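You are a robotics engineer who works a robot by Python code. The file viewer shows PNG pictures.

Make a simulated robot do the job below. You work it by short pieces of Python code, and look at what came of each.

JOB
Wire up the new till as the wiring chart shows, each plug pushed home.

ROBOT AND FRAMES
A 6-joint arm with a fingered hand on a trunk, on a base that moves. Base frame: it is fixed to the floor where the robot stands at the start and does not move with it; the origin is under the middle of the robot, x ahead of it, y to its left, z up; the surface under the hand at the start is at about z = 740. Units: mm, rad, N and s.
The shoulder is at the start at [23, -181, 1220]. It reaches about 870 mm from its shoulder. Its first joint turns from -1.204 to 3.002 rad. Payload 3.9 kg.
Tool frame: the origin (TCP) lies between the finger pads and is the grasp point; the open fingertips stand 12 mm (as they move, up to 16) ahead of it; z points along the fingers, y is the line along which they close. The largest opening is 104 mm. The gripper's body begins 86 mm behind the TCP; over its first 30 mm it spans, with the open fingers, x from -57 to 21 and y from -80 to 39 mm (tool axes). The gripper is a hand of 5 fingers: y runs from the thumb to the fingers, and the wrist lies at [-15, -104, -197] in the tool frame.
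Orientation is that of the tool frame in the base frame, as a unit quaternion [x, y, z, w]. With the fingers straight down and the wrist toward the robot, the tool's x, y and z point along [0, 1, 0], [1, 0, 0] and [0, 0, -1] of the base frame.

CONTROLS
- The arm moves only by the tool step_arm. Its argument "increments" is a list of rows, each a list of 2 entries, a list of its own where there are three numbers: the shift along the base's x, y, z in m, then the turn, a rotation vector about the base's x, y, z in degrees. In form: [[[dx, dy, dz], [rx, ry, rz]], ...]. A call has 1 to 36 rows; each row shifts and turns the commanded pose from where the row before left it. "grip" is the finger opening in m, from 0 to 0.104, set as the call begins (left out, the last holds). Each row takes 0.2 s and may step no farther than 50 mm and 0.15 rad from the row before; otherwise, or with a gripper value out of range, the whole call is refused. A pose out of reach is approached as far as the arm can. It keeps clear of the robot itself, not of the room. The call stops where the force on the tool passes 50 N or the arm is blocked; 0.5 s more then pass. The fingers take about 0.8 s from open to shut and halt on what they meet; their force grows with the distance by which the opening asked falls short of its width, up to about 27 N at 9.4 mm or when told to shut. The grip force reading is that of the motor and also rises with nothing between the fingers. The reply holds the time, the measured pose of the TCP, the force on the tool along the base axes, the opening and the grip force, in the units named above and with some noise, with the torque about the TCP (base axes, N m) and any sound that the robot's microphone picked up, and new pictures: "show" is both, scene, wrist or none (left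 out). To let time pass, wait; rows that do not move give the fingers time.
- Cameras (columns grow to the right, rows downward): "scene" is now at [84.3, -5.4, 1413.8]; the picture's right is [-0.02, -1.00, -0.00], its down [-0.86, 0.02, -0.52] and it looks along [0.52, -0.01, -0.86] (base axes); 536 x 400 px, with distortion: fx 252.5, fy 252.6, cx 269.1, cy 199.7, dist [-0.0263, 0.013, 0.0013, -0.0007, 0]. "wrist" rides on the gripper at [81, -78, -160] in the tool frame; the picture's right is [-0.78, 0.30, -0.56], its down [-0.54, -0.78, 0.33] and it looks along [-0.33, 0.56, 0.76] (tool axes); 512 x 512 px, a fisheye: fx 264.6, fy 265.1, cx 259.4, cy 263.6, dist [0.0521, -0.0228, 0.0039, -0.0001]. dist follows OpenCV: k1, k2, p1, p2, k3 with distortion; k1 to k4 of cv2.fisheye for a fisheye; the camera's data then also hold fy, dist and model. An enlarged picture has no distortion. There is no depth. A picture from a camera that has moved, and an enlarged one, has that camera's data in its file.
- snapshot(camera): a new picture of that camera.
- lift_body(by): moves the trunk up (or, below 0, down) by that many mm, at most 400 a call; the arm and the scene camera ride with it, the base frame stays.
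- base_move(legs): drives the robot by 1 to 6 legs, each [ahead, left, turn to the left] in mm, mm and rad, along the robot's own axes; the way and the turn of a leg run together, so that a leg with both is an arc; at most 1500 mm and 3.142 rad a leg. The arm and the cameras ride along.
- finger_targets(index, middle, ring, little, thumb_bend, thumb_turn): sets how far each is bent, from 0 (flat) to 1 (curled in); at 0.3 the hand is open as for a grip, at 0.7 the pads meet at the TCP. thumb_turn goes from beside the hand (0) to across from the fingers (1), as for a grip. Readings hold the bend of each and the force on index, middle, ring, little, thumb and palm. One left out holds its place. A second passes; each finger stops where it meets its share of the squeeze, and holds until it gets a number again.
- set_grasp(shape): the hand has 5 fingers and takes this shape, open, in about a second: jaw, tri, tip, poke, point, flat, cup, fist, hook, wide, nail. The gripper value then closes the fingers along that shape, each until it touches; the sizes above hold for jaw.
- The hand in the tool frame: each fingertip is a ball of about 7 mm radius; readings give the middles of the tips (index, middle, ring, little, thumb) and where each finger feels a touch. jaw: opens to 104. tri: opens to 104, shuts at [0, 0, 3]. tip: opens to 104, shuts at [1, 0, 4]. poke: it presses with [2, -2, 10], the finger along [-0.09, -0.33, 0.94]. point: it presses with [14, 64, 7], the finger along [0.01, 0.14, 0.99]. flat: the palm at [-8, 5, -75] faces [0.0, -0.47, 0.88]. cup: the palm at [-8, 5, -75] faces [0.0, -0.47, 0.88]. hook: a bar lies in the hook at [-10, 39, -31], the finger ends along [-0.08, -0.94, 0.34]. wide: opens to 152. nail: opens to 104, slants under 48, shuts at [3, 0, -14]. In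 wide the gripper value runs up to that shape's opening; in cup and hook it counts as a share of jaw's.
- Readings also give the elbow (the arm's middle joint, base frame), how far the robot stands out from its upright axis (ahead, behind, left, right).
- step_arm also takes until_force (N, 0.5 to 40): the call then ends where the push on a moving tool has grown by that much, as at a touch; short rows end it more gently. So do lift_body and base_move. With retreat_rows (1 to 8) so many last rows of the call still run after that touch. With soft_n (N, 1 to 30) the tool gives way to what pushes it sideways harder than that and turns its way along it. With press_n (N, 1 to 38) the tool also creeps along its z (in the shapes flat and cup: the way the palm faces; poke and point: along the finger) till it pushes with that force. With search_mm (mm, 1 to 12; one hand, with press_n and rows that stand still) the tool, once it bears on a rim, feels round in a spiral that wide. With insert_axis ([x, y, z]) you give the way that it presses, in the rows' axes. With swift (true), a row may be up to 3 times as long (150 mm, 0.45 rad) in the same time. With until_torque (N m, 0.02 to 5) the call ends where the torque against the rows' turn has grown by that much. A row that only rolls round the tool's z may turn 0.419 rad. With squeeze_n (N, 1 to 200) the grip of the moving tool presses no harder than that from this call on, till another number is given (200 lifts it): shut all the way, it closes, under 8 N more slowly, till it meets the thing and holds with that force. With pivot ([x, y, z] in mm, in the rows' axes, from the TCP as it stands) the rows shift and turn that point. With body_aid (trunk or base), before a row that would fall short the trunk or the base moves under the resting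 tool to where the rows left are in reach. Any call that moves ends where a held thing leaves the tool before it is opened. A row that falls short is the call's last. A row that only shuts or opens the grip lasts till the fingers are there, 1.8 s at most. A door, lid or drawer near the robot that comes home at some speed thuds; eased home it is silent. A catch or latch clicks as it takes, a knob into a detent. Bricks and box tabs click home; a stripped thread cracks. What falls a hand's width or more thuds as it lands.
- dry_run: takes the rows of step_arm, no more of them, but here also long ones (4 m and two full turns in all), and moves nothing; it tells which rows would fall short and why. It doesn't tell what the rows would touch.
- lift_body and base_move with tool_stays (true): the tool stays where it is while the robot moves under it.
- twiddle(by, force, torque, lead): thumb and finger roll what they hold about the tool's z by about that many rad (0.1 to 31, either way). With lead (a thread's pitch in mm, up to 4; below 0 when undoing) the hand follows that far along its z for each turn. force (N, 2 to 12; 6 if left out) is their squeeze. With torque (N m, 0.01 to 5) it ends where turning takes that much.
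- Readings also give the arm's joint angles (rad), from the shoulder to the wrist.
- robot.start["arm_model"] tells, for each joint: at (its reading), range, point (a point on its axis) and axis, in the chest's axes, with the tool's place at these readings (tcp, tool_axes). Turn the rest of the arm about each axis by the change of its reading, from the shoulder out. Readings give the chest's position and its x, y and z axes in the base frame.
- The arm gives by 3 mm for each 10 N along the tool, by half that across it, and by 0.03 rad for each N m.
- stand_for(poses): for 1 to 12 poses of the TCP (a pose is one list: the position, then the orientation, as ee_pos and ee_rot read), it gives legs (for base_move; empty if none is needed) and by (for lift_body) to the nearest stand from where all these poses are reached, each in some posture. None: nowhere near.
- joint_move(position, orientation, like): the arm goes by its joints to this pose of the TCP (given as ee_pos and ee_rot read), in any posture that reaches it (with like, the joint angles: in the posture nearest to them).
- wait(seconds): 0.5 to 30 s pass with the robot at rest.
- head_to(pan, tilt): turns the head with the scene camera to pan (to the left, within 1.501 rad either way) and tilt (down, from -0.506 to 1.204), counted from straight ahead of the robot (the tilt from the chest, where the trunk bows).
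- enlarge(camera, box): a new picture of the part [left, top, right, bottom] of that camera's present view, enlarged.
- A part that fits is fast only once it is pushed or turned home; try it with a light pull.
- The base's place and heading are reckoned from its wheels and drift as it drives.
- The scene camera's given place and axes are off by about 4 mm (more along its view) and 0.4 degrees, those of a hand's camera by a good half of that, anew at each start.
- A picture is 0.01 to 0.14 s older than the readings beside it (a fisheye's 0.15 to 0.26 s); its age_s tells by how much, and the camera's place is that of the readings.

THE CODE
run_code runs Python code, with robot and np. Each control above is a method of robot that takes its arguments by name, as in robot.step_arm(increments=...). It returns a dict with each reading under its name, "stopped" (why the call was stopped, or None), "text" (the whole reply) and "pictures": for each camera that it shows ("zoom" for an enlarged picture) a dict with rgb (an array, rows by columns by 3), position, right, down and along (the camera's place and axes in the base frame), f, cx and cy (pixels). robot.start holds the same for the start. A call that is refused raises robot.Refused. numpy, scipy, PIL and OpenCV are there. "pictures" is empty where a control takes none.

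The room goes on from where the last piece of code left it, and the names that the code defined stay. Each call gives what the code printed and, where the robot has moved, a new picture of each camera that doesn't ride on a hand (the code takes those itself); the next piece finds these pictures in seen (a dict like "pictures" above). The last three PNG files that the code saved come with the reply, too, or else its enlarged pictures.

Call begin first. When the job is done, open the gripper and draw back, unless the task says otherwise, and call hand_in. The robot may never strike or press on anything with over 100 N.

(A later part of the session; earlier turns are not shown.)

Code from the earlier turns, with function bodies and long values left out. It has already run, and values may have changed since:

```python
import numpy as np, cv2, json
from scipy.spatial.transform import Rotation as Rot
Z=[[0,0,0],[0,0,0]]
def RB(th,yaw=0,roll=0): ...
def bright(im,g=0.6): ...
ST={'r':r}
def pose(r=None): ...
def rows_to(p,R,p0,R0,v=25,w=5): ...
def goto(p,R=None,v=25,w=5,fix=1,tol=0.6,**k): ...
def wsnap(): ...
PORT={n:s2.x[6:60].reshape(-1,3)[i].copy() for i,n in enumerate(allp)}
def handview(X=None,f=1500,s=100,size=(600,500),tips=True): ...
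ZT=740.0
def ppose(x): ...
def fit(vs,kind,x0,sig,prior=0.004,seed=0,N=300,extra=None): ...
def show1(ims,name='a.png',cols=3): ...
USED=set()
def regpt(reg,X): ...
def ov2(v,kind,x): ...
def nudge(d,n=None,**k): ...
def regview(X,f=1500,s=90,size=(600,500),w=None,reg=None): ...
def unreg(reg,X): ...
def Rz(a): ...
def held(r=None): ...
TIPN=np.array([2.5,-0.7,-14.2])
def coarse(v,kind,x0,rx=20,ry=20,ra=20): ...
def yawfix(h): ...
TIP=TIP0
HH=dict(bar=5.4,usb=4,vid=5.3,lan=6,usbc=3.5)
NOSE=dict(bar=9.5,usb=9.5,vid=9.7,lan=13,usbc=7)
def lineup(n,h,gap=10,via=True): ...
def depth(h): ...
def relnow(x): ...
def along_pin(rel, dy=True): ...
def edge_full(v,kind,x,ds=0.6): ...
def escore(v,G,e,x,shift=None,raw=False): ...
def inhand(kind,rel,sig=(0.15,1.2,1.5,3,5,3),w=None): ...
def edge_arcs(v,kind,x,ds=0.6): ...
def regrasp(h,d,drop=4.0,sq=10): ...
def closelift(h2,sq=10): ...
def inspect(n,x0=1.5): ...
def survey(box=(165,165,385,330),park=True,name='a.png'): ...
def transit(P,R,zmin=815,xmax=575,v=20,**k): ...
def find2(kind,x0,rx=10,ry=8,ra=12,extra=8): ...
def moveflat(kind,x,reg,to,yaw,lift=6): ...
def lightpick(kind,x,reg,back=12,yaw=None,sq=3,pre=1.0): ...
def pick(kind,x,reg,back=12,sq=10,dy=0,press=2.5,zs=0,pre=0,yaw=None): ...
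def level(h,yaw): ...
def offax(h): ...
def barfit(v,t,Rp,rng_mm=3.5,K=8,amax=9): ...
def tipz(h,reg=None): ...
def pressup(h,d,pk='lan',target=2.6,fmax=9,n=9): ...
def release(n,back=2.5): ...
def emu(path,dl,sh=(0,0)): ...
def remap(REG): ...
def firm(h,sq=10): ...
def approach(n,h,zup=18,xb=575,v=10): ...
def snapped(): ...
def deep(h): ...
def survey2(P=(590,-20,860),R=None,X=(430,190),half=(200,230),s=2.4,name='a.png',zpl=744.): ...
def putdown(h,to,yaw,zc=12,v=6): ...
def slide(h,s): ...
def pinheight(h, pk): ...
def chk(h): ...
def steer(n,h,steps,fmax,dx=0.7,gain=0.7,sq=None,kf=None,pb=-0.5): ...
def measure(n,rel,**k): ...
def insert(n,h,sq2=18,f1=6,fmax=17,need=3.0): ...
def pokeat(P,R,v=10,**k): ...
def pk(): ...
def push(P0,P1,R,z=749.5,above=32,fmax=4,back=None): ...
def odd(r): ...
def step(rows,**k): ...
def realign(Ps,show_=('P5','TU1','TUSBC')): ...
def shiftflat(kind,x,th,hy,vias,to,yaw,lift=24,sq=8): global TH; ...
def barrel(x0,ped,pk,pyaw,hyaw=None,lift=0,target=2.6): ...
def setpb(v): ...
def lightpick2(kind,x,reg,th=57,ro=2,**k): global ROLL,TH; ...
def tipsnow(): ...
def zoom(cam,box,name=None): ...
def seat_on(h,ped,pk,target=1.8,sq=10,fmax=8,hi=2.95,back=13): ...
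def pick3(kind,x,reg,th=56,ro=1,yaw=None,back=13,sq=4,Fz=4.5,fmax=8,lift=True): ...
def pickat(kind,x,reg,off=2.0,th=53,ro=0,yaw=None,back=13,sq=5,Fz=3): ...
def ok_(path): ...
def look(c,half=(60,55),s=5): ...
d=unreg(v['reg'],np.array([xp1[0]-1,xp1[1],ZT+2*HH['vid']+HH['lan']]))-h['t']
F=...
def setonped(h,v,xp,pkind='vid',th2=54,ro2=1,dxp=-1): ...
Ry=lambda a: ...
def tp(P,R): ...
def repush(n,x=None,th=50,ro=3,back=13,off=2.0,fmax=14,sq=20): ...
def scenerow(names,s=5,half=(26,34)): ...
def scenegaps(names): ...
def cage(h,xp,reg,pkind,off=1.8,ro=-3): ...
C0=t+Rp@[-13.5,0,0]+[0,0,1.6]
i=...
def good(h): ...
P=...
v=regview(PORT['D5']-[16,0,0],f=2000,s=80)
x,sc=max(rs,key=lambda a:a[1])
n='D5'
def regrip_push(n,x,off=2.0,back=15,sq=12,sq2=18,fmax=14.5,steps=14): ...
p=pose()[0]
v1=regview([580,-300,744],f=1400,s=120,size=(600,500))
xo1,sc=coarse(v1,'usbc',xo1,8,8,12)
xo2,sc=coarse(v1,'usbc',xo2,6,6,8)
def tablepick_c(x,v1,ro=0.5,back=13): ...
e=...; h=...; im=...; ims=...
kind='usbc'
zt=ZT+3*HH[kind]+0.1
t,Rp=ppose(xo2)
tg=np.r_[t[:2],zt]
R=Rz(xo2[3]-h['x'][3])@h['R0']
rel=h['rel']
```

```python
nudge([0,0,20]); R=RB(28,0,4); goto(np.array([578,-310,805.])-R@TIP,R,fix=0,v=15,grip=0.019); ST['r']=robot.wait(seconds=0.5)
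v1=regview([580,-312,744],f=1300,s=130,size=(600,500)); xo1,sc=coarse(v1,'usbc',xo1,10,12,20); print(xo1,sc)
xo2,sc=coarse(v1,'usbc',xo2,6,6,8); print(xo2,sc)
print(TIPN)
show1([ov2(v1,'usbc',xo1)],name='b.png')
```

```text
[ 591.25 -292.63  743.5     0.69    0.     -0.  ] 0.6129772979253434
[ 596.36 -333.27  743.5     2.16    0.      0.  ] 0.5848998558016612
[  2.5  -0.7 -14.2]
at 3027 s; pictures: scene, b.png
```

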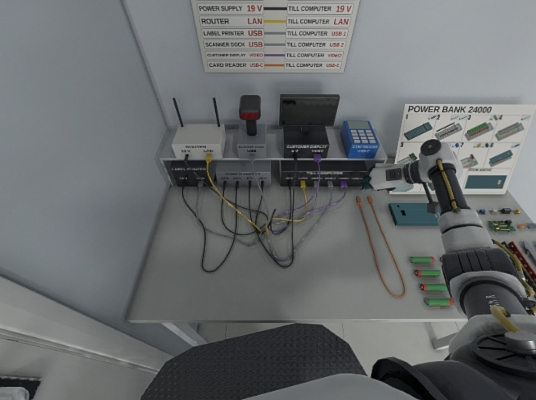

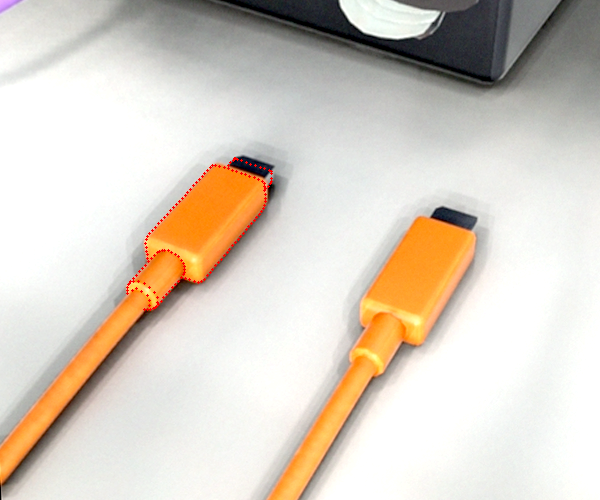

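```python
kind='usbc'; ims=[]
t,Rp=ppose(xo1); C=t+Rp@[-14,0,0]; R=RB(52,xo1[3],1); goto(C+[-2,0,27]-R@TIP,R,fix=0,v=10); ST['r']=robot.wait(seconds=0.5)
v2=regview(C,f=1900,s=75,size=(500,420)); x,sc=fit([v1,v2],kind,xo1,[1.2,1.2,0.3,2,0,0],prior=0.002); print(x,sc)
h=pick3(kind,x,v2['reg'],th=58,ro=0,back=14,sq=4.5,Fz=6.5,fmax=10)
zt=ZT+3*HH[kind]+0.1; t,Rp=ppose(xo2); tg=np.r_[t[:2],zt]; R=Rz(xo2[3]-h['x'][3])@Ry(4)@h['R0']; rel=h['rel']
P=unreg(v2['reg'],tg)-R@rel[0]; nudge([0,0,9],n=2); goto(P+[0,0,6],R,v=12,fix=0); ST['r']=robot.wait(seconds=0.5); assert held(),'lost'
h=inhand(kind,rel); depth(h); v=regview(tg-[12,0,4],f=1900,s=80,size=(500,420)); xq,sc=fit([v],kind,xo2,[0.5,1.2,0,1,0,0],prior=0.004); print(' ped',xq,round(sc,2)); ims=[ov2(v,kind,xq)]
if sc<0.3 or abs(xq[1]-xo2[1])>4: xq=xo2
t,Rp=ppose(xq); d=unreg(v['reg'],np.r_[(t+Rp@[-12,0,0])[:2],zt])-(h['t']+h['R']@[-12,0,0]); print(' d',d); assert np.abs(d[:2]).max()<8
nudge([d[0],d[1],d[2]+2.5],n=3)
for i in range(8):
    r=step([[[0,0,-0.001],[0,0,0]],Z,Z,Z]); F=r['mean force']
    if F[2]>1.3: break
print(' touch',i,F); step([Z]*4,grip=0.0165); ST['r']=robot.wait(seconds=0.5)
x=np.r_[t[:2],zt,xq[3],0,0]; v=regview(x[:3]-[15,0,0],f=2400,s=64,size=(500,420)); x,sc=fit([v],kind,x,[1,1.5,0.6,4,2,1],prior=0.002); print(' top',x,round(sc,2)); ims.append(ov2(v,kind,x)); show1(ims)
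assert sc>0.33
t,Rp=ppose(x); C0=t+Rp@[-14,0,0]+[0,0,1.8]
for i in range(6):
    a,b=tipsnow(); e=C0-(a+b)/2
    if (abs(e[2])<0.45 and abs(e[1])<1.2) or ST['r']['mean force'][2]>2.5: break
    nudge([np.clip(e[0],-1,1)*(abs(e[0])>1),np.clip(e[1],-1.2,1.2)*(abs(e[1])>0.8),np.clip(e[2],-1.3,1)*(abs(e[2])>0.45)])
print(e,ST['r']['mean force'])
r=step([Z]*4,grip=0.0,squeeze_n=7); rel=along_pin(relnow(x)); r=step([[[0,0,0.003],[0,0,0]]]*2+[Z]*2); assert held()
h=inhand(kind,rel); depth(h); ims.append(h['im'])
if offax(h)<3.5: step([[[0,0,0.001],[0,0,0]]]*4,grip=0,squeeze_n=26); nudge([0,0,10],n=3); h=chk(h)
show1(ims,cols=2)
```

```text
[ 591.34 -292.69  743.42    0.91    0.     -0.  ] 0.5940833062506214
no landmarks
 down: tips z 10.2 10.6 (table 8.7) off [0.34 1.96] F [-0.18 -1.43  7.51] ff [6.4, 0.0, 0.0, 0.0, 1.2, 0.1]
no landmarks
 tips at -13.9 along, off axis [-0.14  0.02  5.21] ypr [-0.   -1.59 -3.46] sc 0.5 d 22.4
  ff [1.9, 0.0, 0.0, 0.0, 1.8, 0.0]
 tips at -13.7 along, off axis [ 0.05 -0.1   5.89] ypr [ 2.01  0.42 -1.07] sc 0.55 d 22.4
 ped [ 596.03 -333.8   743.5     1.86    0.      0.  ] 0.62
 d [-3.71  1.04 -6.05]
 touch 4 [-0.23, -0.27, 2.02]
no landmarks
 top [ 595.94 -333.7   750.55    1.23   -0.35    0.39] 0.53
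no landmarks
no landmarks
no landmarks
no landmarks
[-0.98  1.15 -0.03] [0.4, -0.02, -0.26]
no landmarks
 tips at -13.0 along, off axis [-0.06  1.09  2.9 ] ypr [ 0.44 -1.05 -4.07] sc 0.51 d 21.0
 tips at -14.1 along, off axis [-0.06  0.66  2.6 ] ypr [-0.3  -1.47 -3.32] sc 0.54 d 20.0
   F [0.21, 0.29, -0.22] 24.4 [579.1, -333.6, 772.5]
at 3061 s; pictures: scene, a.png
```

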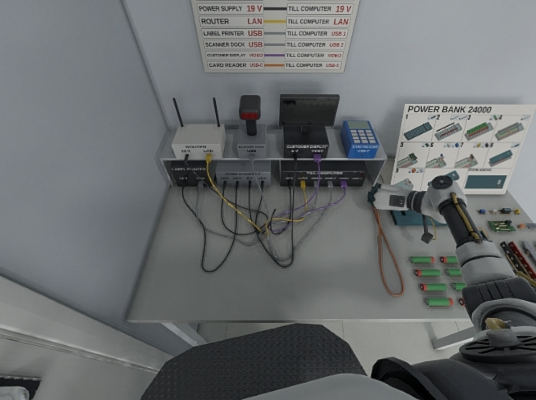

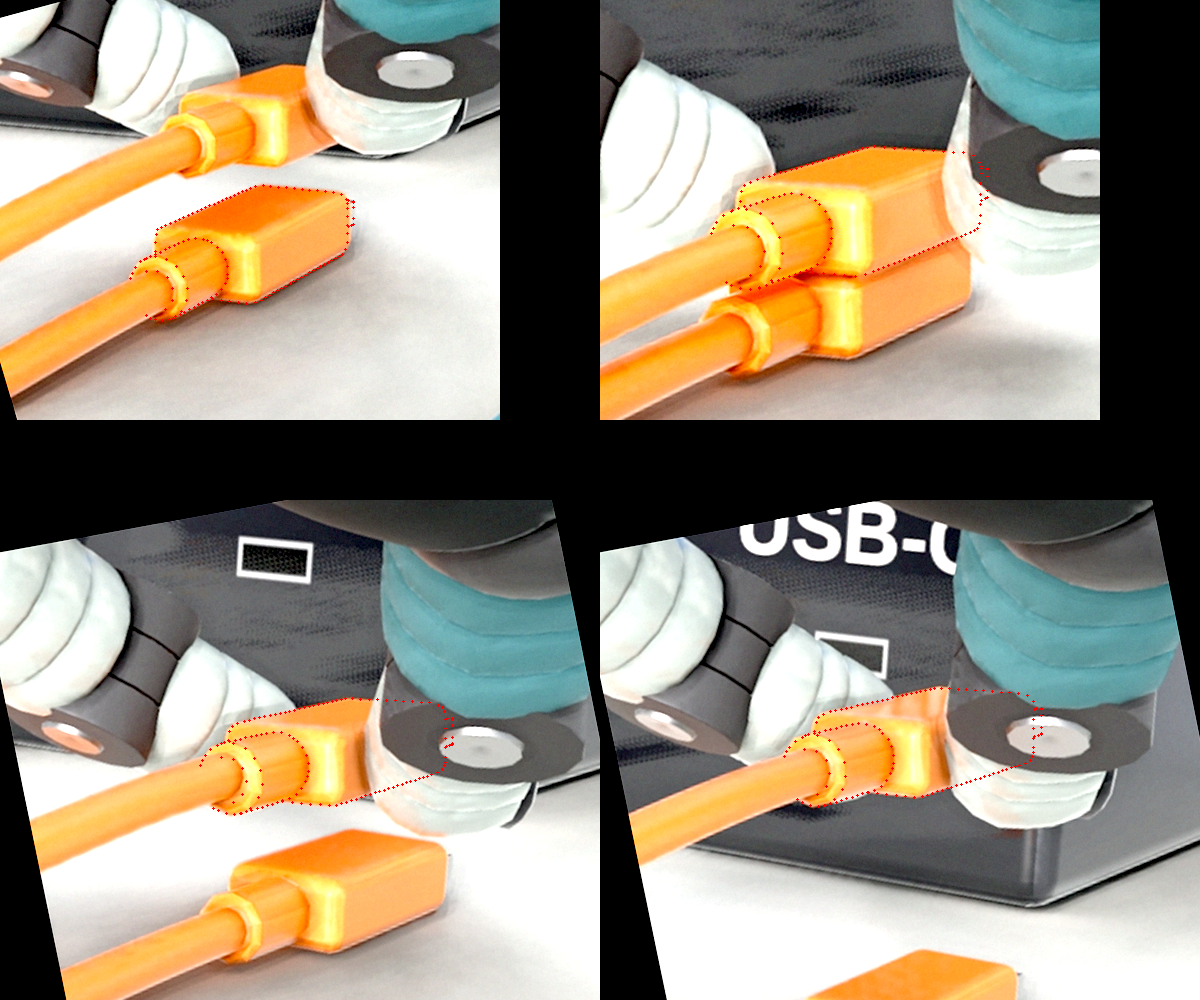

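```python
n='CUSBC'; ims=[]
R=Ry(1)@yawfix(h); P=PORT[n]-[14,0,0]-R@(h['rel'][0]+h['rel'][1]@[NOSE['usbc'],0,0]); t=ok_([(np.array([585,-300,830.]),R),(P-[15,0,0],R),(P+[22,0,0],R)]); print(P,t); assert t=='ok'
goto([585,-300,830],R,v=14,w=4,fix=0); r=goto(P-[15,0,0],R,v=14,w=4,fix=0); r=goto(P,R,v=10,fix=0)
h=measure(n,h['rel']); depth(h); ims=[h['im']]
h=lineup(n,h,gap=6); depth(h); ims.append(h['im'])
if np.abs(h['x'][3:6]).max()>2: h=lineup(n,h,gap=5); depth(h); ims.append(h['im'])
thn=50-Rot.from_matrix(pose()[1]@RB(50,0,4).T).as_rotvec(degrees=True)[1]; print('theta',thn)
if h['sc']>0.33 and np.abs(h['x'][3:6]).max()<3.5 and thn>38:
    h,im,ok=insert(n,h,sq2=26,need=2.0,fmax=16); ims+=im; print(ok)
    if ok: ims.append(release(n))
show1(ims[-6:])
```

```text
[ 608.65 -276.99  898.5 ] ok
 CUSBC: err=[13.   2.6 -2.1] ypr=[-0.2  0.1 -1.4] sc=0.57 deep=-7.4 tips at -14.1 along, off axis [0.01 0.63 2.55] ypr [-0.22  0.09 -1.45] sc 0.57 d 20.0
[618.3, -276.4, 898.8] None [0.03, 0.0, -0.01] 5.5 25.7 [24.5, 0.1, 0.0, 0.0, 24.4, 0.1] [1.4, 9.3, 4.0] [-0.2, -10.7, 1.8] [[1.5, 5.2, 4.5], None, None, None, [0.0, -7.2, 3.5]] None
 CUSBC: err=[ 3.9  1.6 -2. ] ypr=[-0.3  0.2 -0.7] sc=0.57 deep=-0.1 tips at -14.0 along, off axis [0.01 0.61 2.55] ypr [-0.27  0.22 -0.67] sc 0.57 d 20.0
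theta 51.73930478561475
 centred [ 1.77  0.02 -0.17] 2
 CUSBC: err=[ 1.8  0.1 -0.4] ypr=[-0.5 -0.3 -1.4] sc=0.58 deep=-1.3
 CUSBC: err=[ 1.5  0.2 -0.2] ypr=[-0.6 -0.2 -1.3] sc=0.57 deep=-1.1   F [0.01, 0.14, -0.03] [0.01, -0.02, 0.05] [24.2, 0.0, 0.0, 0.0, 24.3, 0.0] 
 CUSBC: err=[ 0.6  0.5 -0.3] ypr=[-0.5 -1.  -1.7] sc=0.58 deep=0.4   F [-0.29, -0.77, -0.06] [0.0, 0.01, -0.02] [24.2, 0.1, 0.0, 0.0, 24.5, 0.1] 
 CUSBC: err=[ 0.6  0.5 -0.1] ypr=[-0.5 -1.  -0.8] sc=0.57 deep=0.3   F [-0.2, -0.4, 0.3] [0.0, -0.01, 0.0] [24.3, 0.0, 0.0, 0.0, 24.7, 0.0] 
 CUSBC: err=[-0.   0.3 -0.2] ypr=[-0.7 -0.9 -0.9] sc=0.58 deep=0.7   F [-1.27, -0.34, -0.19] [0.02, -0.02, -0.03] [24.6, 0.1, 0.1, 0.1, 24.6, 0.0] 
 CUSBC: err=[-0.5  0.  -0.2] ypr=[-0.2 -0.5 -1.1] sc=0.58 deep=0.7   F [-2.68, 0.32, -0.46] [0.01, 0.0, 0.0] [24.7, 0.0, 0.1, 0.0, 24.8, 0.1] 
 CUSBC: err=[-1.  -0.2 -0.1] ypr=[-1.5  0.3 -0.4] sc=0.59 deep=0.7   F [-2.7, -0.57, 0.06] 26.3 26.9 off 2.1
 CUSBC: err=[-1.2 -0.2 -0.1] ypr=[-1.1 -1.6 -1. ] sc=0.58 deep=0.8   F [-2.87, -0.16, 0.12] 26.5 26.9 off 2.1
 CUSBC: err=[-1.6 -0.2 -0.1] ypr=[-1.1 -1.3 -0.7] sc=0.58 deep=1.3   F [-4.33, 0.2, -0.43] 26.9 27.0 off 2.1
 CUSBC: err=[-1.6 -0.  -0.2] ypr=[-1.4 -1.5 -1.1] sc=0.59 deep=1.6   F [-4.69, -0.09, 0.11] 27.0 27.0 off 2.1
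 CUSBC: err=[-2.3 -0.5 -0.1] ypr=[-0.9 -1.1 -1.4] sc=0.59 deep=1.6   F [-6.2, 0.34, 0.01] 26.9 26.8 off 2.2
 deep 1.5655424174263315
False
at 3083 s; pictures: scene, a.png
```

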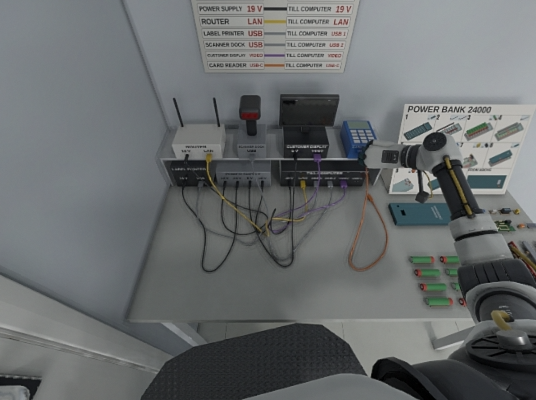

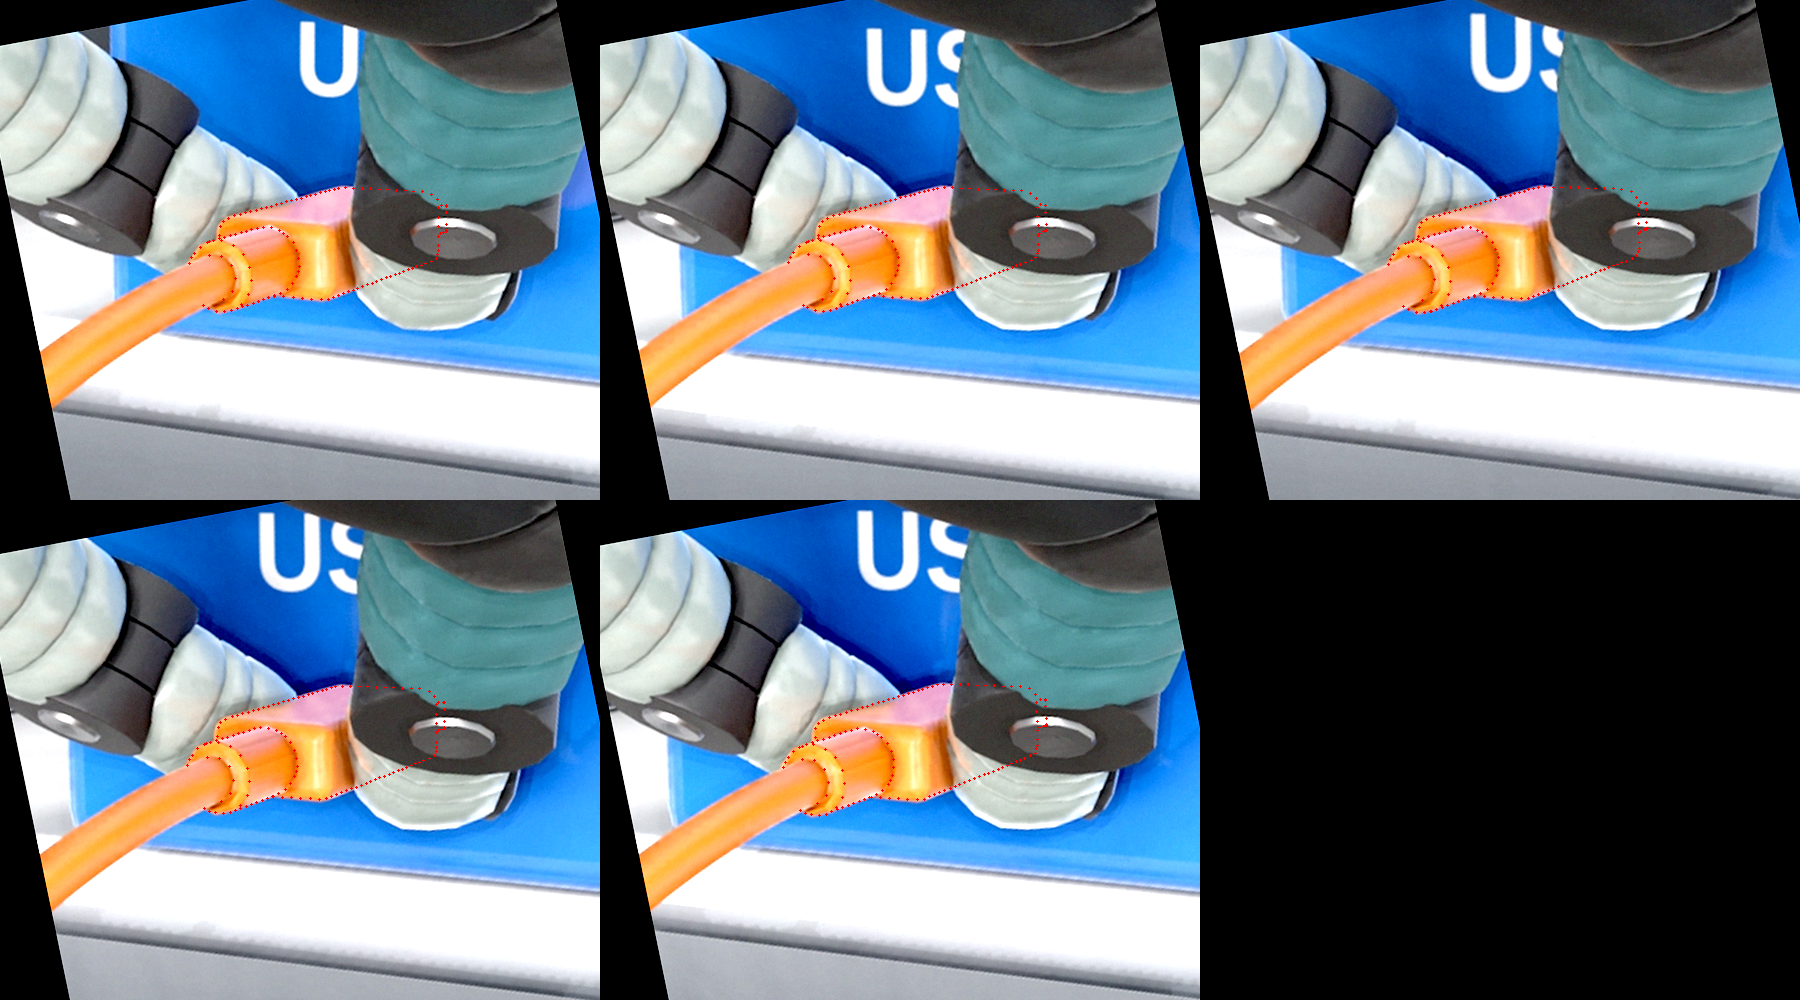

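```python
h,im=steer(n,h,13,15,dx=0.9,sq=26); ims=[im[-1]]; print(snapped())
if snapped():
    ims.append(release(n)); show1(ims,name='b.png')
    p=pose()[0]; goto([600,p[1],932],None,fix=0,v=12); goto([575,-380,920],RB(35,-10,2),fix=0)
    survey2(P=None,X=(470,-280),half=(170,210),s=2.3)
else: show1(ims)
```

```text
CUSBC: err=[-2.2 -0.1 -0.2] ypr=[-1.  -1.4 -1.5] sc=0.58 deep=2.2   F [-5.85, -0.35, 0.23] 26.3 26.5 off 2.6
 CUSBC: err=[-3.   0.1 -0.1] ypr=[-1.1  1.3 -1.4] sc=0.56 deep=3.2   F [-7.46, -0.02, 0.06] 26.5 26.4 off 2.7
 CUSBC: err=[-3.3  0.  -0.1] ypr=[-0.9  1.4 -1.5] sc=0.57 deep=3.4   F [-7.97, 0.05, -0.11] 26.7 26.3 off 2.8
 CUSBC: err=[-4.  -0.2 -0. ] ypr=[-0.3 -0.3 -1.8] sc=0.58 deep=3.8   F [-9.89, 0.12, -0.3] 26.9 26.7 off 2.9
 CUSBC: err=[-4.6 -0.4  0.1] ypr=[-0.2  0.2 -1. ] sc=0.58 deep=3.8   F [-11.4, 0.18, -0.2] 27.0 26.9 off 2.3
   >> heard: snap
 CUSBC: err=[-6.9 -0.4  0.1] ypr=[-0.6 -2.3 -2. ] sc=0.58 deep=6.2   F [-8.89, -0.74, 0.47] 26.4 27.0 off 2.5
True
 home F [-8.9, 0.11, 0.06]
 seated CUSBC gap [ 0.87  0.01 -0.18] [-0.74 -0.57  0.05] 0.73
at 3099 s; pictures: scene, b.png, a.png
```

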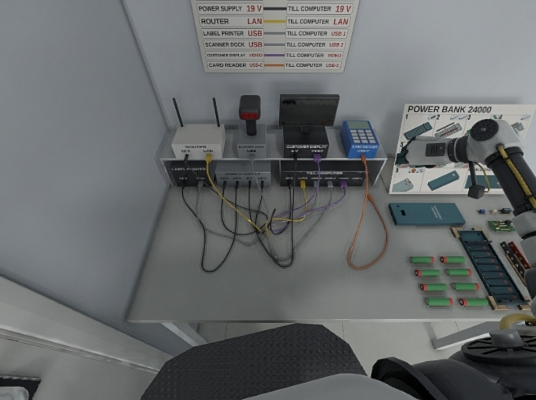

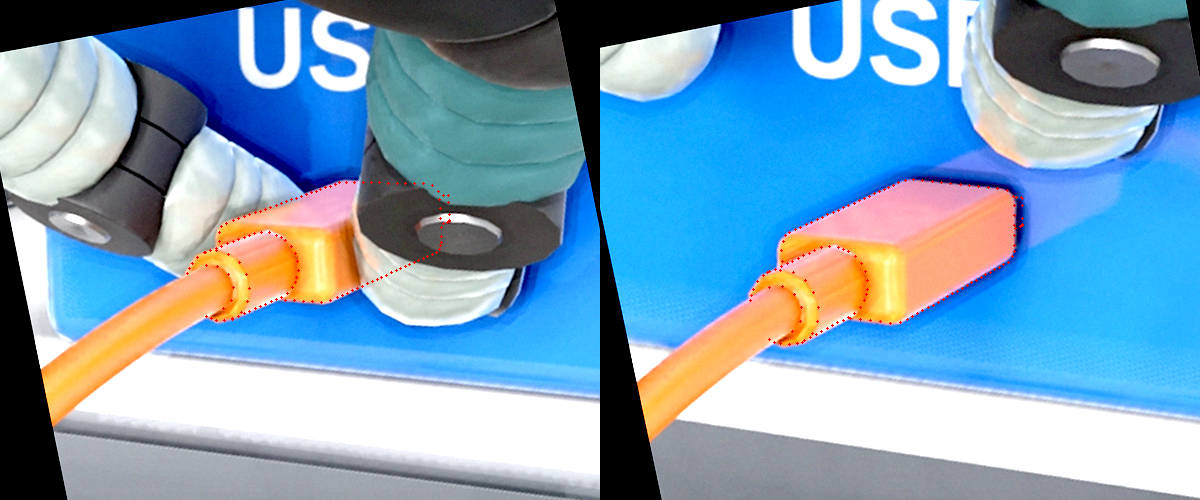

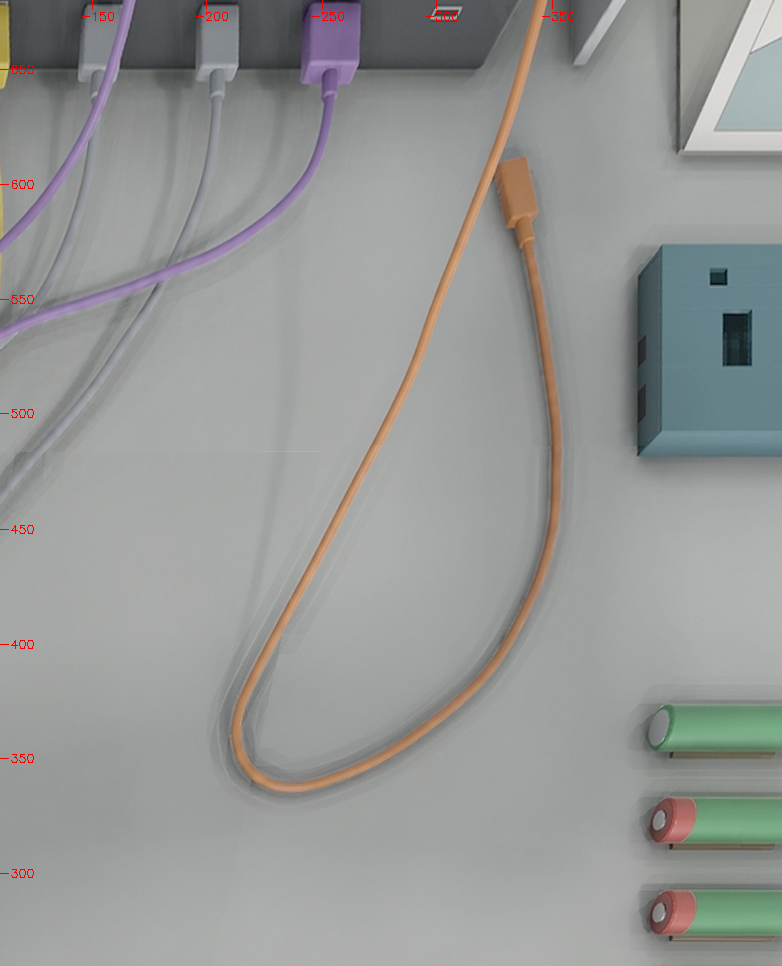

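```python
kind='usbc'; n='TUSBC'; ims=[]
goto([580,-365,850],RB(35,0,3),fix=0,v=18,grip=0.019); R=RB(30,8,4); goto(np.array([588,-336,800.])-R@TIP,R,fix=0,v=12,until_force=4); ST['r']=robot.wait(seconds=0.5)
v1=regview([592,-334,744],f=1500,s=110,size=(500,420)); x,sc=coarse(v1,kind,np.array([605,-331,743.5,12,0,0]),8,8,12); print(x,sc); assert sc>0.45
t,Rp=ppose(x); C=t+Rp@[-13,0,0]; R=RB(52,x[3]-3,1); goto(C+[-2,0,27]-R@TIP,R,fix=0,v=10); ST['r']=robot.wait(seconds=0.5)
v2=regview(C,f=1900,s=75,size=(500,420)); x,sc=fit([v1,v2],kind,x,[1.2,1.2,0.3,2,0,0],prior=0.002); print(x,sc); xo2=x.copy(); ims.append(ov2(v2,kind,x))
def startC(x,reg):
    h=pick3(kind,x,reg,th=58,ro=0.5,yaw=x[3]-2,back=13,sq=5,Fz=6,fmax=10); ims.append(h['im']); rel=h['rel']
    R=Ry(1)@yawfix(h); P=PORT[n]+[-6,1.8,-1.0]-R@(rel[0]+rel[1]@[NOSE[kind],0,0]); p=pose()[0]
    step(rows_to(p+[5,8,16],R,p,pose()[1],9,5)+rows_to(P,R,p+[5,8,16],R,10,5)+[Z,Z]); assert held(),'lost'
    h=measure(n,rel); depth(h); ims.append(h['im'])
    for i in range(2):
        e=h['err']; nudge([e[0]-2.0 if i==0 else e[0]-1.0,e[1],e[2]],n=1); h=measure(n,h['rel']); print(offax(h)); assert held(),'lost'
        if np.abs(h['err'][1:]).max()<0.6: break
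    ims.append(h['im']); e=h['err']; nudge([max(e[0]-0.3,0),e[1],e[2]],n=1)
    for i in range(7):
        r=step([[[0.001,0,0],[0,0,0]],Z,Z],grip=0,squeeze_n=8); F=r['mean force']; print('  F',F,r['finger forces'][0],r['finger_gap'])
        if F[0]<-5 or not held(): break
    h=measure(n,h['rel']); depth(h); ims.append(h['im']); return h
try: h=startC(x,v2['reg'])
except Exception as e: print('fail',repr(e)); ims.append(handview()['rgb'])
show1(ims)
```

```text
[ 603.06 -334.5   743.5    12.27   -0.     -0.  ] 0.6037116054568618
[ 602.71 -334.55  743.78   12.17   -0.     -0.  ] 0.6045400975618538
no landmarks
 down: tips z 8.5 10.2 (table 8.7) off [ 1.62 -2.59] F [-1.52 -0.03  7.28] ff [7.7, 0.0, 0.0, 0.0, 2.7, 0.0]
no landmarks
 tips at -14.8 along, off axis [0.43 0.46 7.16] ypr [10.5   4.04  5.08] sc 0.26 d 24.9
  ff [1.9, 0.1, 0.0, 0.0, 1.8, 0.0]
 TUSBC: err=[ 6.3 -1.7 -5.5] ypr=[ 1.9 -6.6 -4.3] sc=0.55 deep=-7.5 tips at -14.1 along, off axis [-0.69  0.83  5.76] ypr [ 1.87 -6.58 -4.25] sc 0.55 d 24.9
 TUSBC: err=[ 1.7 -1.4 -0.3] ypr=[ 1.9 -9.2 -4.3] sc=0.58 deep=-4.85.790253255323456
 TUSBC: err=[ 1.8 -0.5 -0.5] ypr=[  5.6 -10.1  -5. ] sc=0.59 deep=-2.65.578136364734514
  F [-0.53, 0.04, 0.01] 0.2 11.7
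 TUSBC: err=[-1.   1.4  0.3] ypr=[  9.2 -14.6  -6.2] sc=0.24 deep=4.2 tips at -13.2 along, off axis [-2.45  4.3   6.64] ypr [  9.2  -14.58  -6.19] sc 0.24 d 17.6
at 3126 s; pictures: scene, a.png
```

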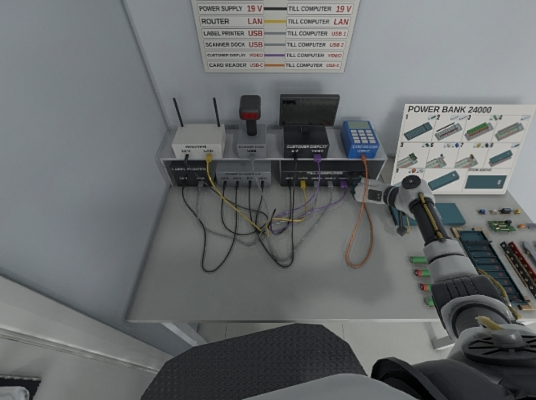

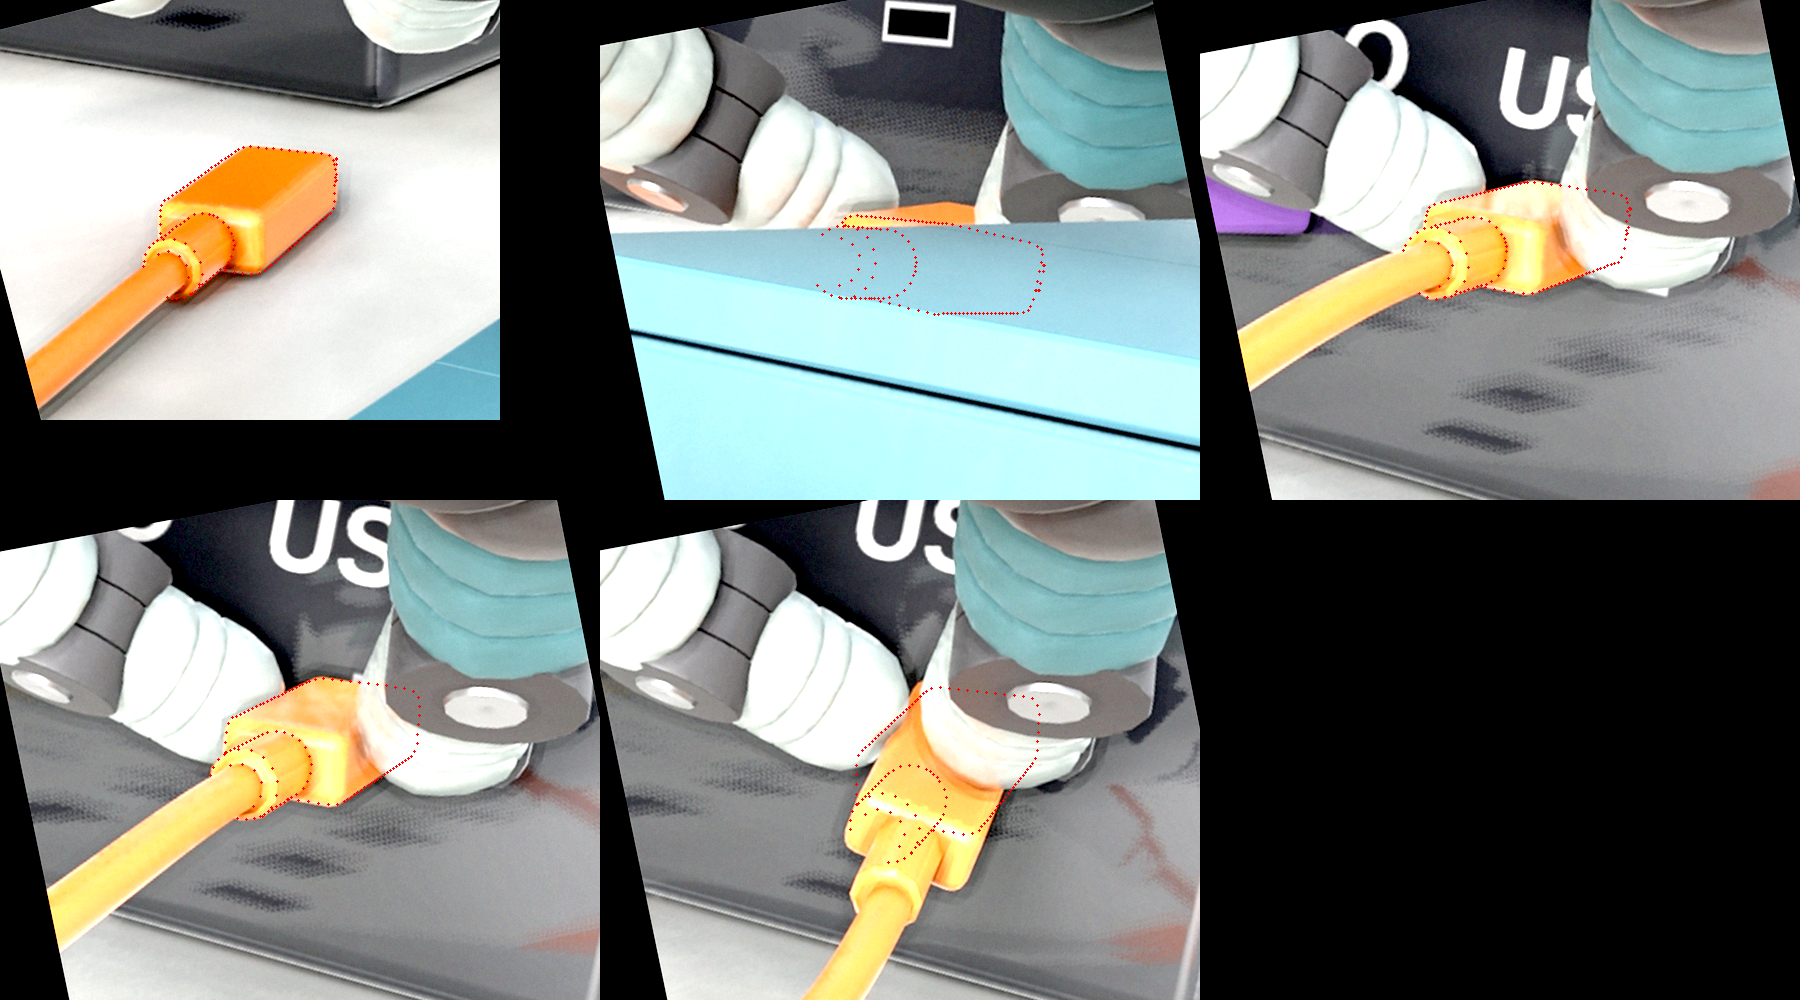

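```python
w=wsnap(); v=regview(PORT[n]-[16,0,6],f=2400,s=70,w=w); rs=[]
for pt in (-20,-30,-40):
    for yw in (0,10,20):
        Rp=ppose(np.array([0,0,0,yw,pt,0.]))[1]; t=PORT[n]+[1,0,0]-Rp@[5,0,0]
        rs.append(fit([v],kind,np.r_[t,yw,pt,0],[1,1,1.2,5,5,6],prior=0.001,N=120))
x,sc=max(rs,key=lambda a:a[1]); t,Rp=ppose(x); print(x,sc,'nose tip',t+Rp@[5,0,0]-PORT[n],'grip pt',t+Rp@[-13,0,0]-PORT[n])
f=np.array(ST['r']['fingertips']); p0,R0=pose(); print([regpt(v['reg'],p0+R0@f[i])-PORT[n] for i in (0,4)],ST['r']['finger forces'],ST['r']['mean force'])
show1([ov2(v,kind,x),bright(v['rgb'])])
```

```text
[ 642.23 -292.72  765.02   14.94  -21.1     5.19] 0.5363663634459669 nose tip [ 0.73  1.75 -3.  ] grip pt [-15.5   -2.58  -9.48]
[array([-21.3 ,   8.93,  -1.79]), array([-22.33,  -8.6 ,  -0.31])] [0.7, 0.0, 0.0, 0.0, 0.5, 0.1] [-0.72, 0.36, 0.14]
at 3126 s; pictures: a.png
```

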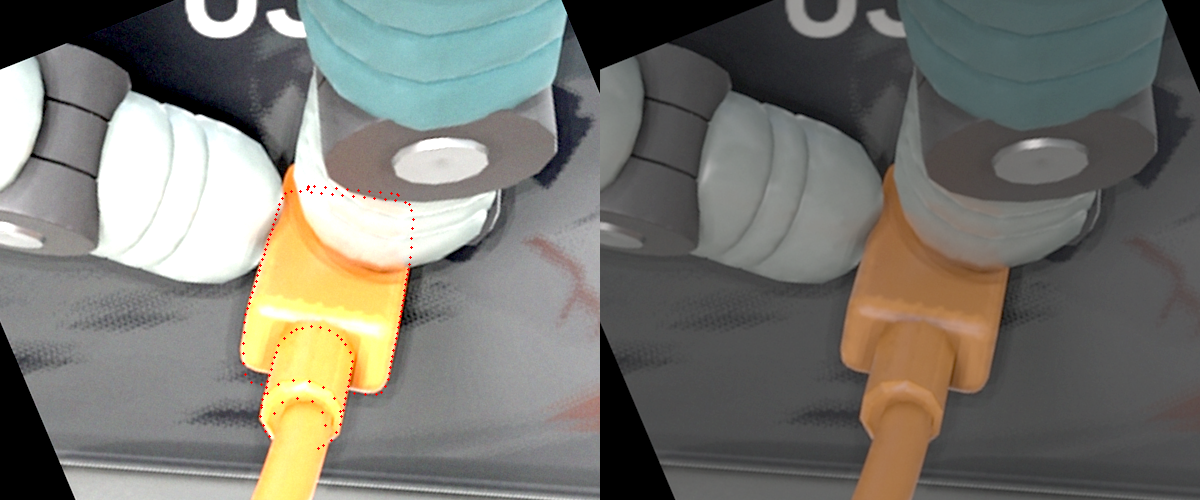

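```python
r=step([Z]*2,grip=0.019); w=wsnap(); v=regview(PORT[n]-[16,0,8],f=2000,s=80,w=w); rs=[]
for pt in (-8,-18,-28,-38):
    for yw in (3,15):
        Rp=ppose(np.array([0,0,0,yw,pt,0.]))[1]; t=PORT[n]+[1,0,0]-Rp@[5,0,0]
        rs.append(fit([v],kind,np.r_[t,yw,pt,0],[1,1,1.2,5,5,6],prior=0.001,N=110))
x,sc=max(rs,key=lambda a:a[1]); t,Rp=ppose(x); print(x,sc,'nose tip',t+Rp@[5,0,0]-PORT[n]); ims=[ov2(v,kind,x)]
if sc>0.45 and np.linalg.norm(t+Rp@[5,0,0]-PORT[n])<5:
    C0=t+Rp@[-14,0,1.5]; f=np.array(ST['r']['fingertips']); p0,R0=pose(); e=C0-regpt(v['reg'],p0+R0@(f[0]+f[4])/2); print(e)
    nudge([e[0],e[1],0],n=1); nudge([0,0,e[2]],n=3); r=step([Z]*4,grip=0,squeeze_n=8); print(r['finger forces'],r['finger_gap'])
    if held(): h=measure(n,along_pin(relnow(x))); depth(h); ims.append(h['im'])
ims.append(bright(wsnap()['rgb'])); show1(ims)
```

```text
[ 642.03 -292.64  767.66   12.18  -21.51   14.63] 0.6832726260172081 nose tip [ 0.57  1.61 -0.33]
[ 2.71 -0.22 -4.73]
[6.3, 0.1, 0.0, 0.1, 6.2, 0.0] 12.4
 TUSBC: err=[-2.6 -1.2  0. ] ypr=[  7.6 -22.3   8. ] sc=0.57 deep=-0.1 tips at -12.1 along, off axis [-1.51 -1.06  4.  ] ypr [  7.61 -22.25   8.02] sc 0.57 d 22.9
at 3131 s; pictures: scene, a.png
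```

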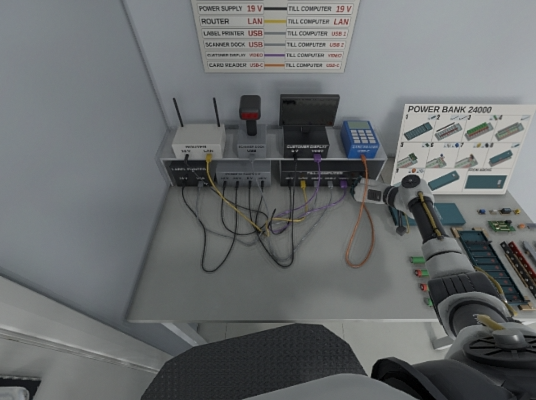

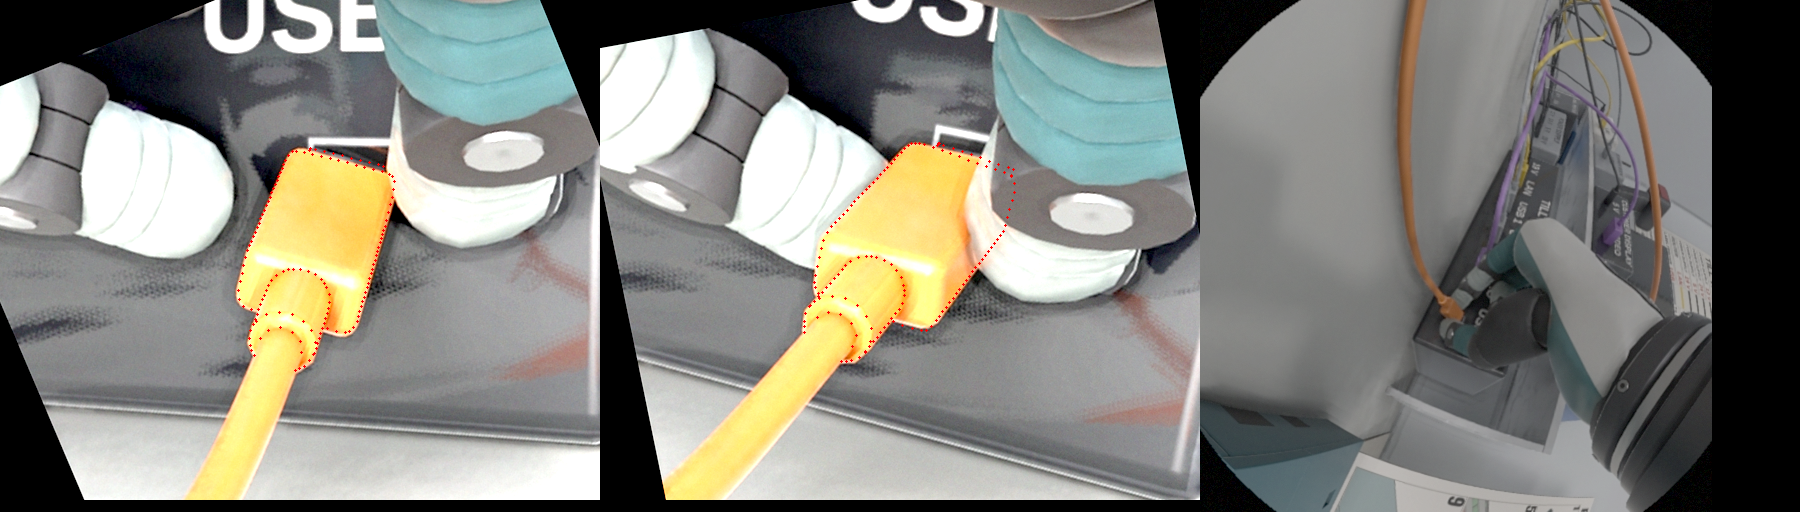

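```python
ims=[]
r=step([Z]*2,grip=0.018); nudge([0.8,0,-2.6],n=2); r=step([Z]*4,grip=0,squeeze_n=8); assert held()
p0,R0=pose(); rel=h['rel']; rel=(rel[0]+R0.T@np.array([-0.8,0,2.6]),rel[1]); h=measure(n,rel); h=measure(n,h['rel']); depth(h); ims.append(h['im'])
for k in range(3):
    if np.abs(h['x'][3:6]).max()<3: break
    p0,R0=pose(); Rf=yawfix(h); rv=Rot.from_matrix(Rf@R0.T).as_rotvec(degrees=True); thn=50-Rot.from_matrix(R0@RB(50,0,4).T).as_rotvec(degrees=True)[1]
    frac=0.6 if k==0 else 1.0; Rfull=Rot.from_rotvec(rv*frac,degrees=True).as_matrix()
    f=np.array(ST['r']['fingertips']); m=(f[0]+f[4])/2; pin_=p0+R0@m; nose=p0+R0@(h['rel'][0]+h['rel'][1]@[NOSE[kind]-1.5,0,0])
    pin2=nose+Rfull@(pin_-nose)+np.array([0.3,np.clip(h['err'][1],-0.7,0.7),np.clip(h['err'][2],-0.7,0.7)])
    rv2=rv*frac; rv2[1]=min(rv2[1],max(thn-45,0)); R=Rot.from_rotvec(rv2,degrees=True).as_matrix()@R0
    r=goto(pin2-R@m,R,v=2,w=2,fix=0); ST['r']=robot.wait(seconds=0.5); assert held()
    Rp=Rfull@R0@h['rel'][1]; tt=pin2+Rfull@(p0+R0@h['rel'][0]-pin_); p1,R1=pose(); h=measure(n,(R1.T@(tt-pin2)+m,R1.T@Rp)); h=measure(n,h['rel']); depth(h); print('  F',ST['r']['mean force'],'theta',thn-rv2[1]); ims.append(h['im'])
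show1(ims)
```

```text
TUSBC: err=[-0.8  0.5 -0.1] ypr=[  4.8 -18.9   3.8] sc=0.55 deep=1.9 TUSBC: err=[-0.7  0.7 -0.3] ypr=[  4.4 -19.1   2.6] sc=0.57 deep=2.4 tips at -12.1 along, off axis [ 0.06 -0.17 -0.13] ypr [  4.43 -19.11   2.64] sc 0.57 d 20.4
 TUSBC: err=[-1.9  1.2 -0.3] ypr=[  1.1 -11.6   2.1] sc=0.58 deep=4.3 TUSBC: err=[-1.9  1.2 -0.3] ypr=[  1.1 -11.6   1.9] sc=0.57 deep=4.2 tips at -12.1 along, off axis [-0.   -0.35  0.06] ypr [  1.06 -11.59   1.88] sc 0.57 d 20.4
  F [0.2, -0.04, 0.33] theta 50.03396778227473
 TUSBC: err=[-3.   0.6  0.5] ypr=[-3.7  0.8 -2.7] sc=0.59 deep=3.0 TUSBC: err=[-3.   0.6  0.6] ypr=[-3.7  0.9 -3. ] sc=0.58 deep=2.8 tips at -11.7 along, off axis [-0.06 -1.03  0.39] ypr [-3.7   0.86 -2.99] sc 0.58 d 21.3
  F [-1.21, -0.35, -0.34] theta 45.0
 TUSBC: err=[-2.5  0.7  0.3] ypr=[-2.3  0.9 -1.1] sc=0.60 deep=3.0 TUSBC: err=[-2.5  0.9  0.3] ypr=[-2.8  0.9 -1.2] sc=0.60 deep=3.4 tips at -11.7 along, off axis [-0.05 -1.12  0.26] ypr [-2.82  0.92 -1.18] sc 0.6 d 21.3
  F [-2.19, -0.83, -0.76] theta 46.36932255860256
at 3144 s; pictures: scene, a.png
```

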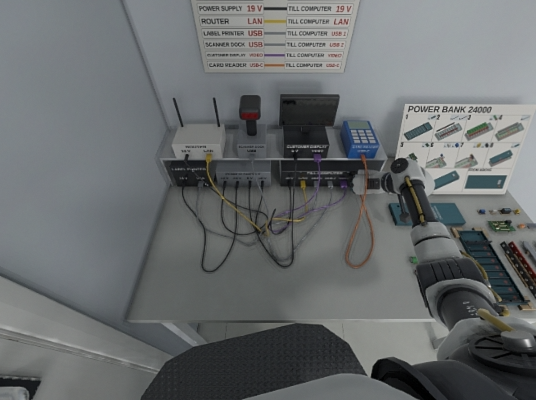

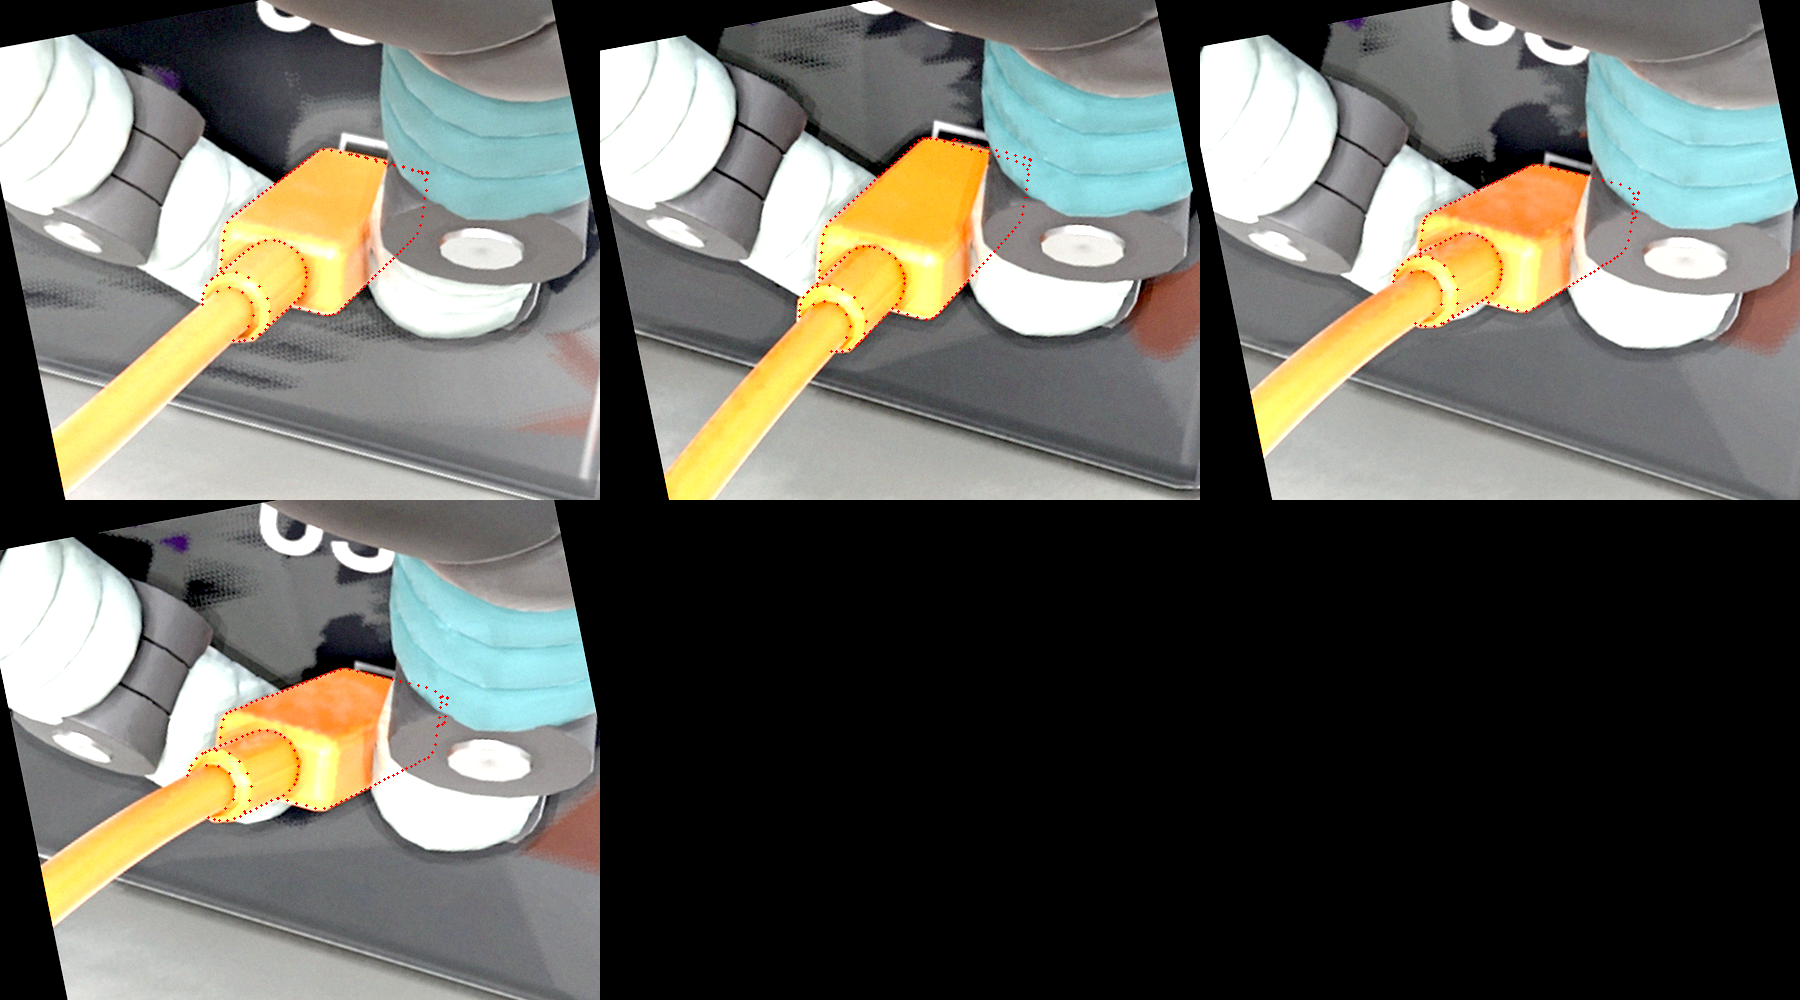

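```python
ST['snap']=False; h,im=steer(n,h,18,15.5,dx=0.9,sq=22); ims=[im[-1]]; print(snapped())
if snapped():
    ims.append(release(n)); show1(ims,name='b.png')
    p=pose()[0]; goto([605,-305,800],None,fix=0,v=10); goto([585,-375,840],RB(35,-5,2),fix=0,v=15,until_force=4); goto([565,-390,900],RB(35,-10,2),fix=0)
    names=['L24','LUSB','P12','P24','P5','P19','T19','TLAN','TU1','TU2','TVID','TUSBC','R12','RLAN','SUSB','D5','DVID','CUSBC']
    G2,ims=scenegaps(names); show1(ims,cols=6)
else: show1(ims)
```

```text
TUSBC: err=[-1.7  5.   1.4] ypr=[-3.1 -3.1  0.3] sc=0.27 deep=6.5   F [-3.03, -2.87, -1.12] 1.6 0.0 off 4.4
False
at 3145 s; pictures: scene, a.png
```

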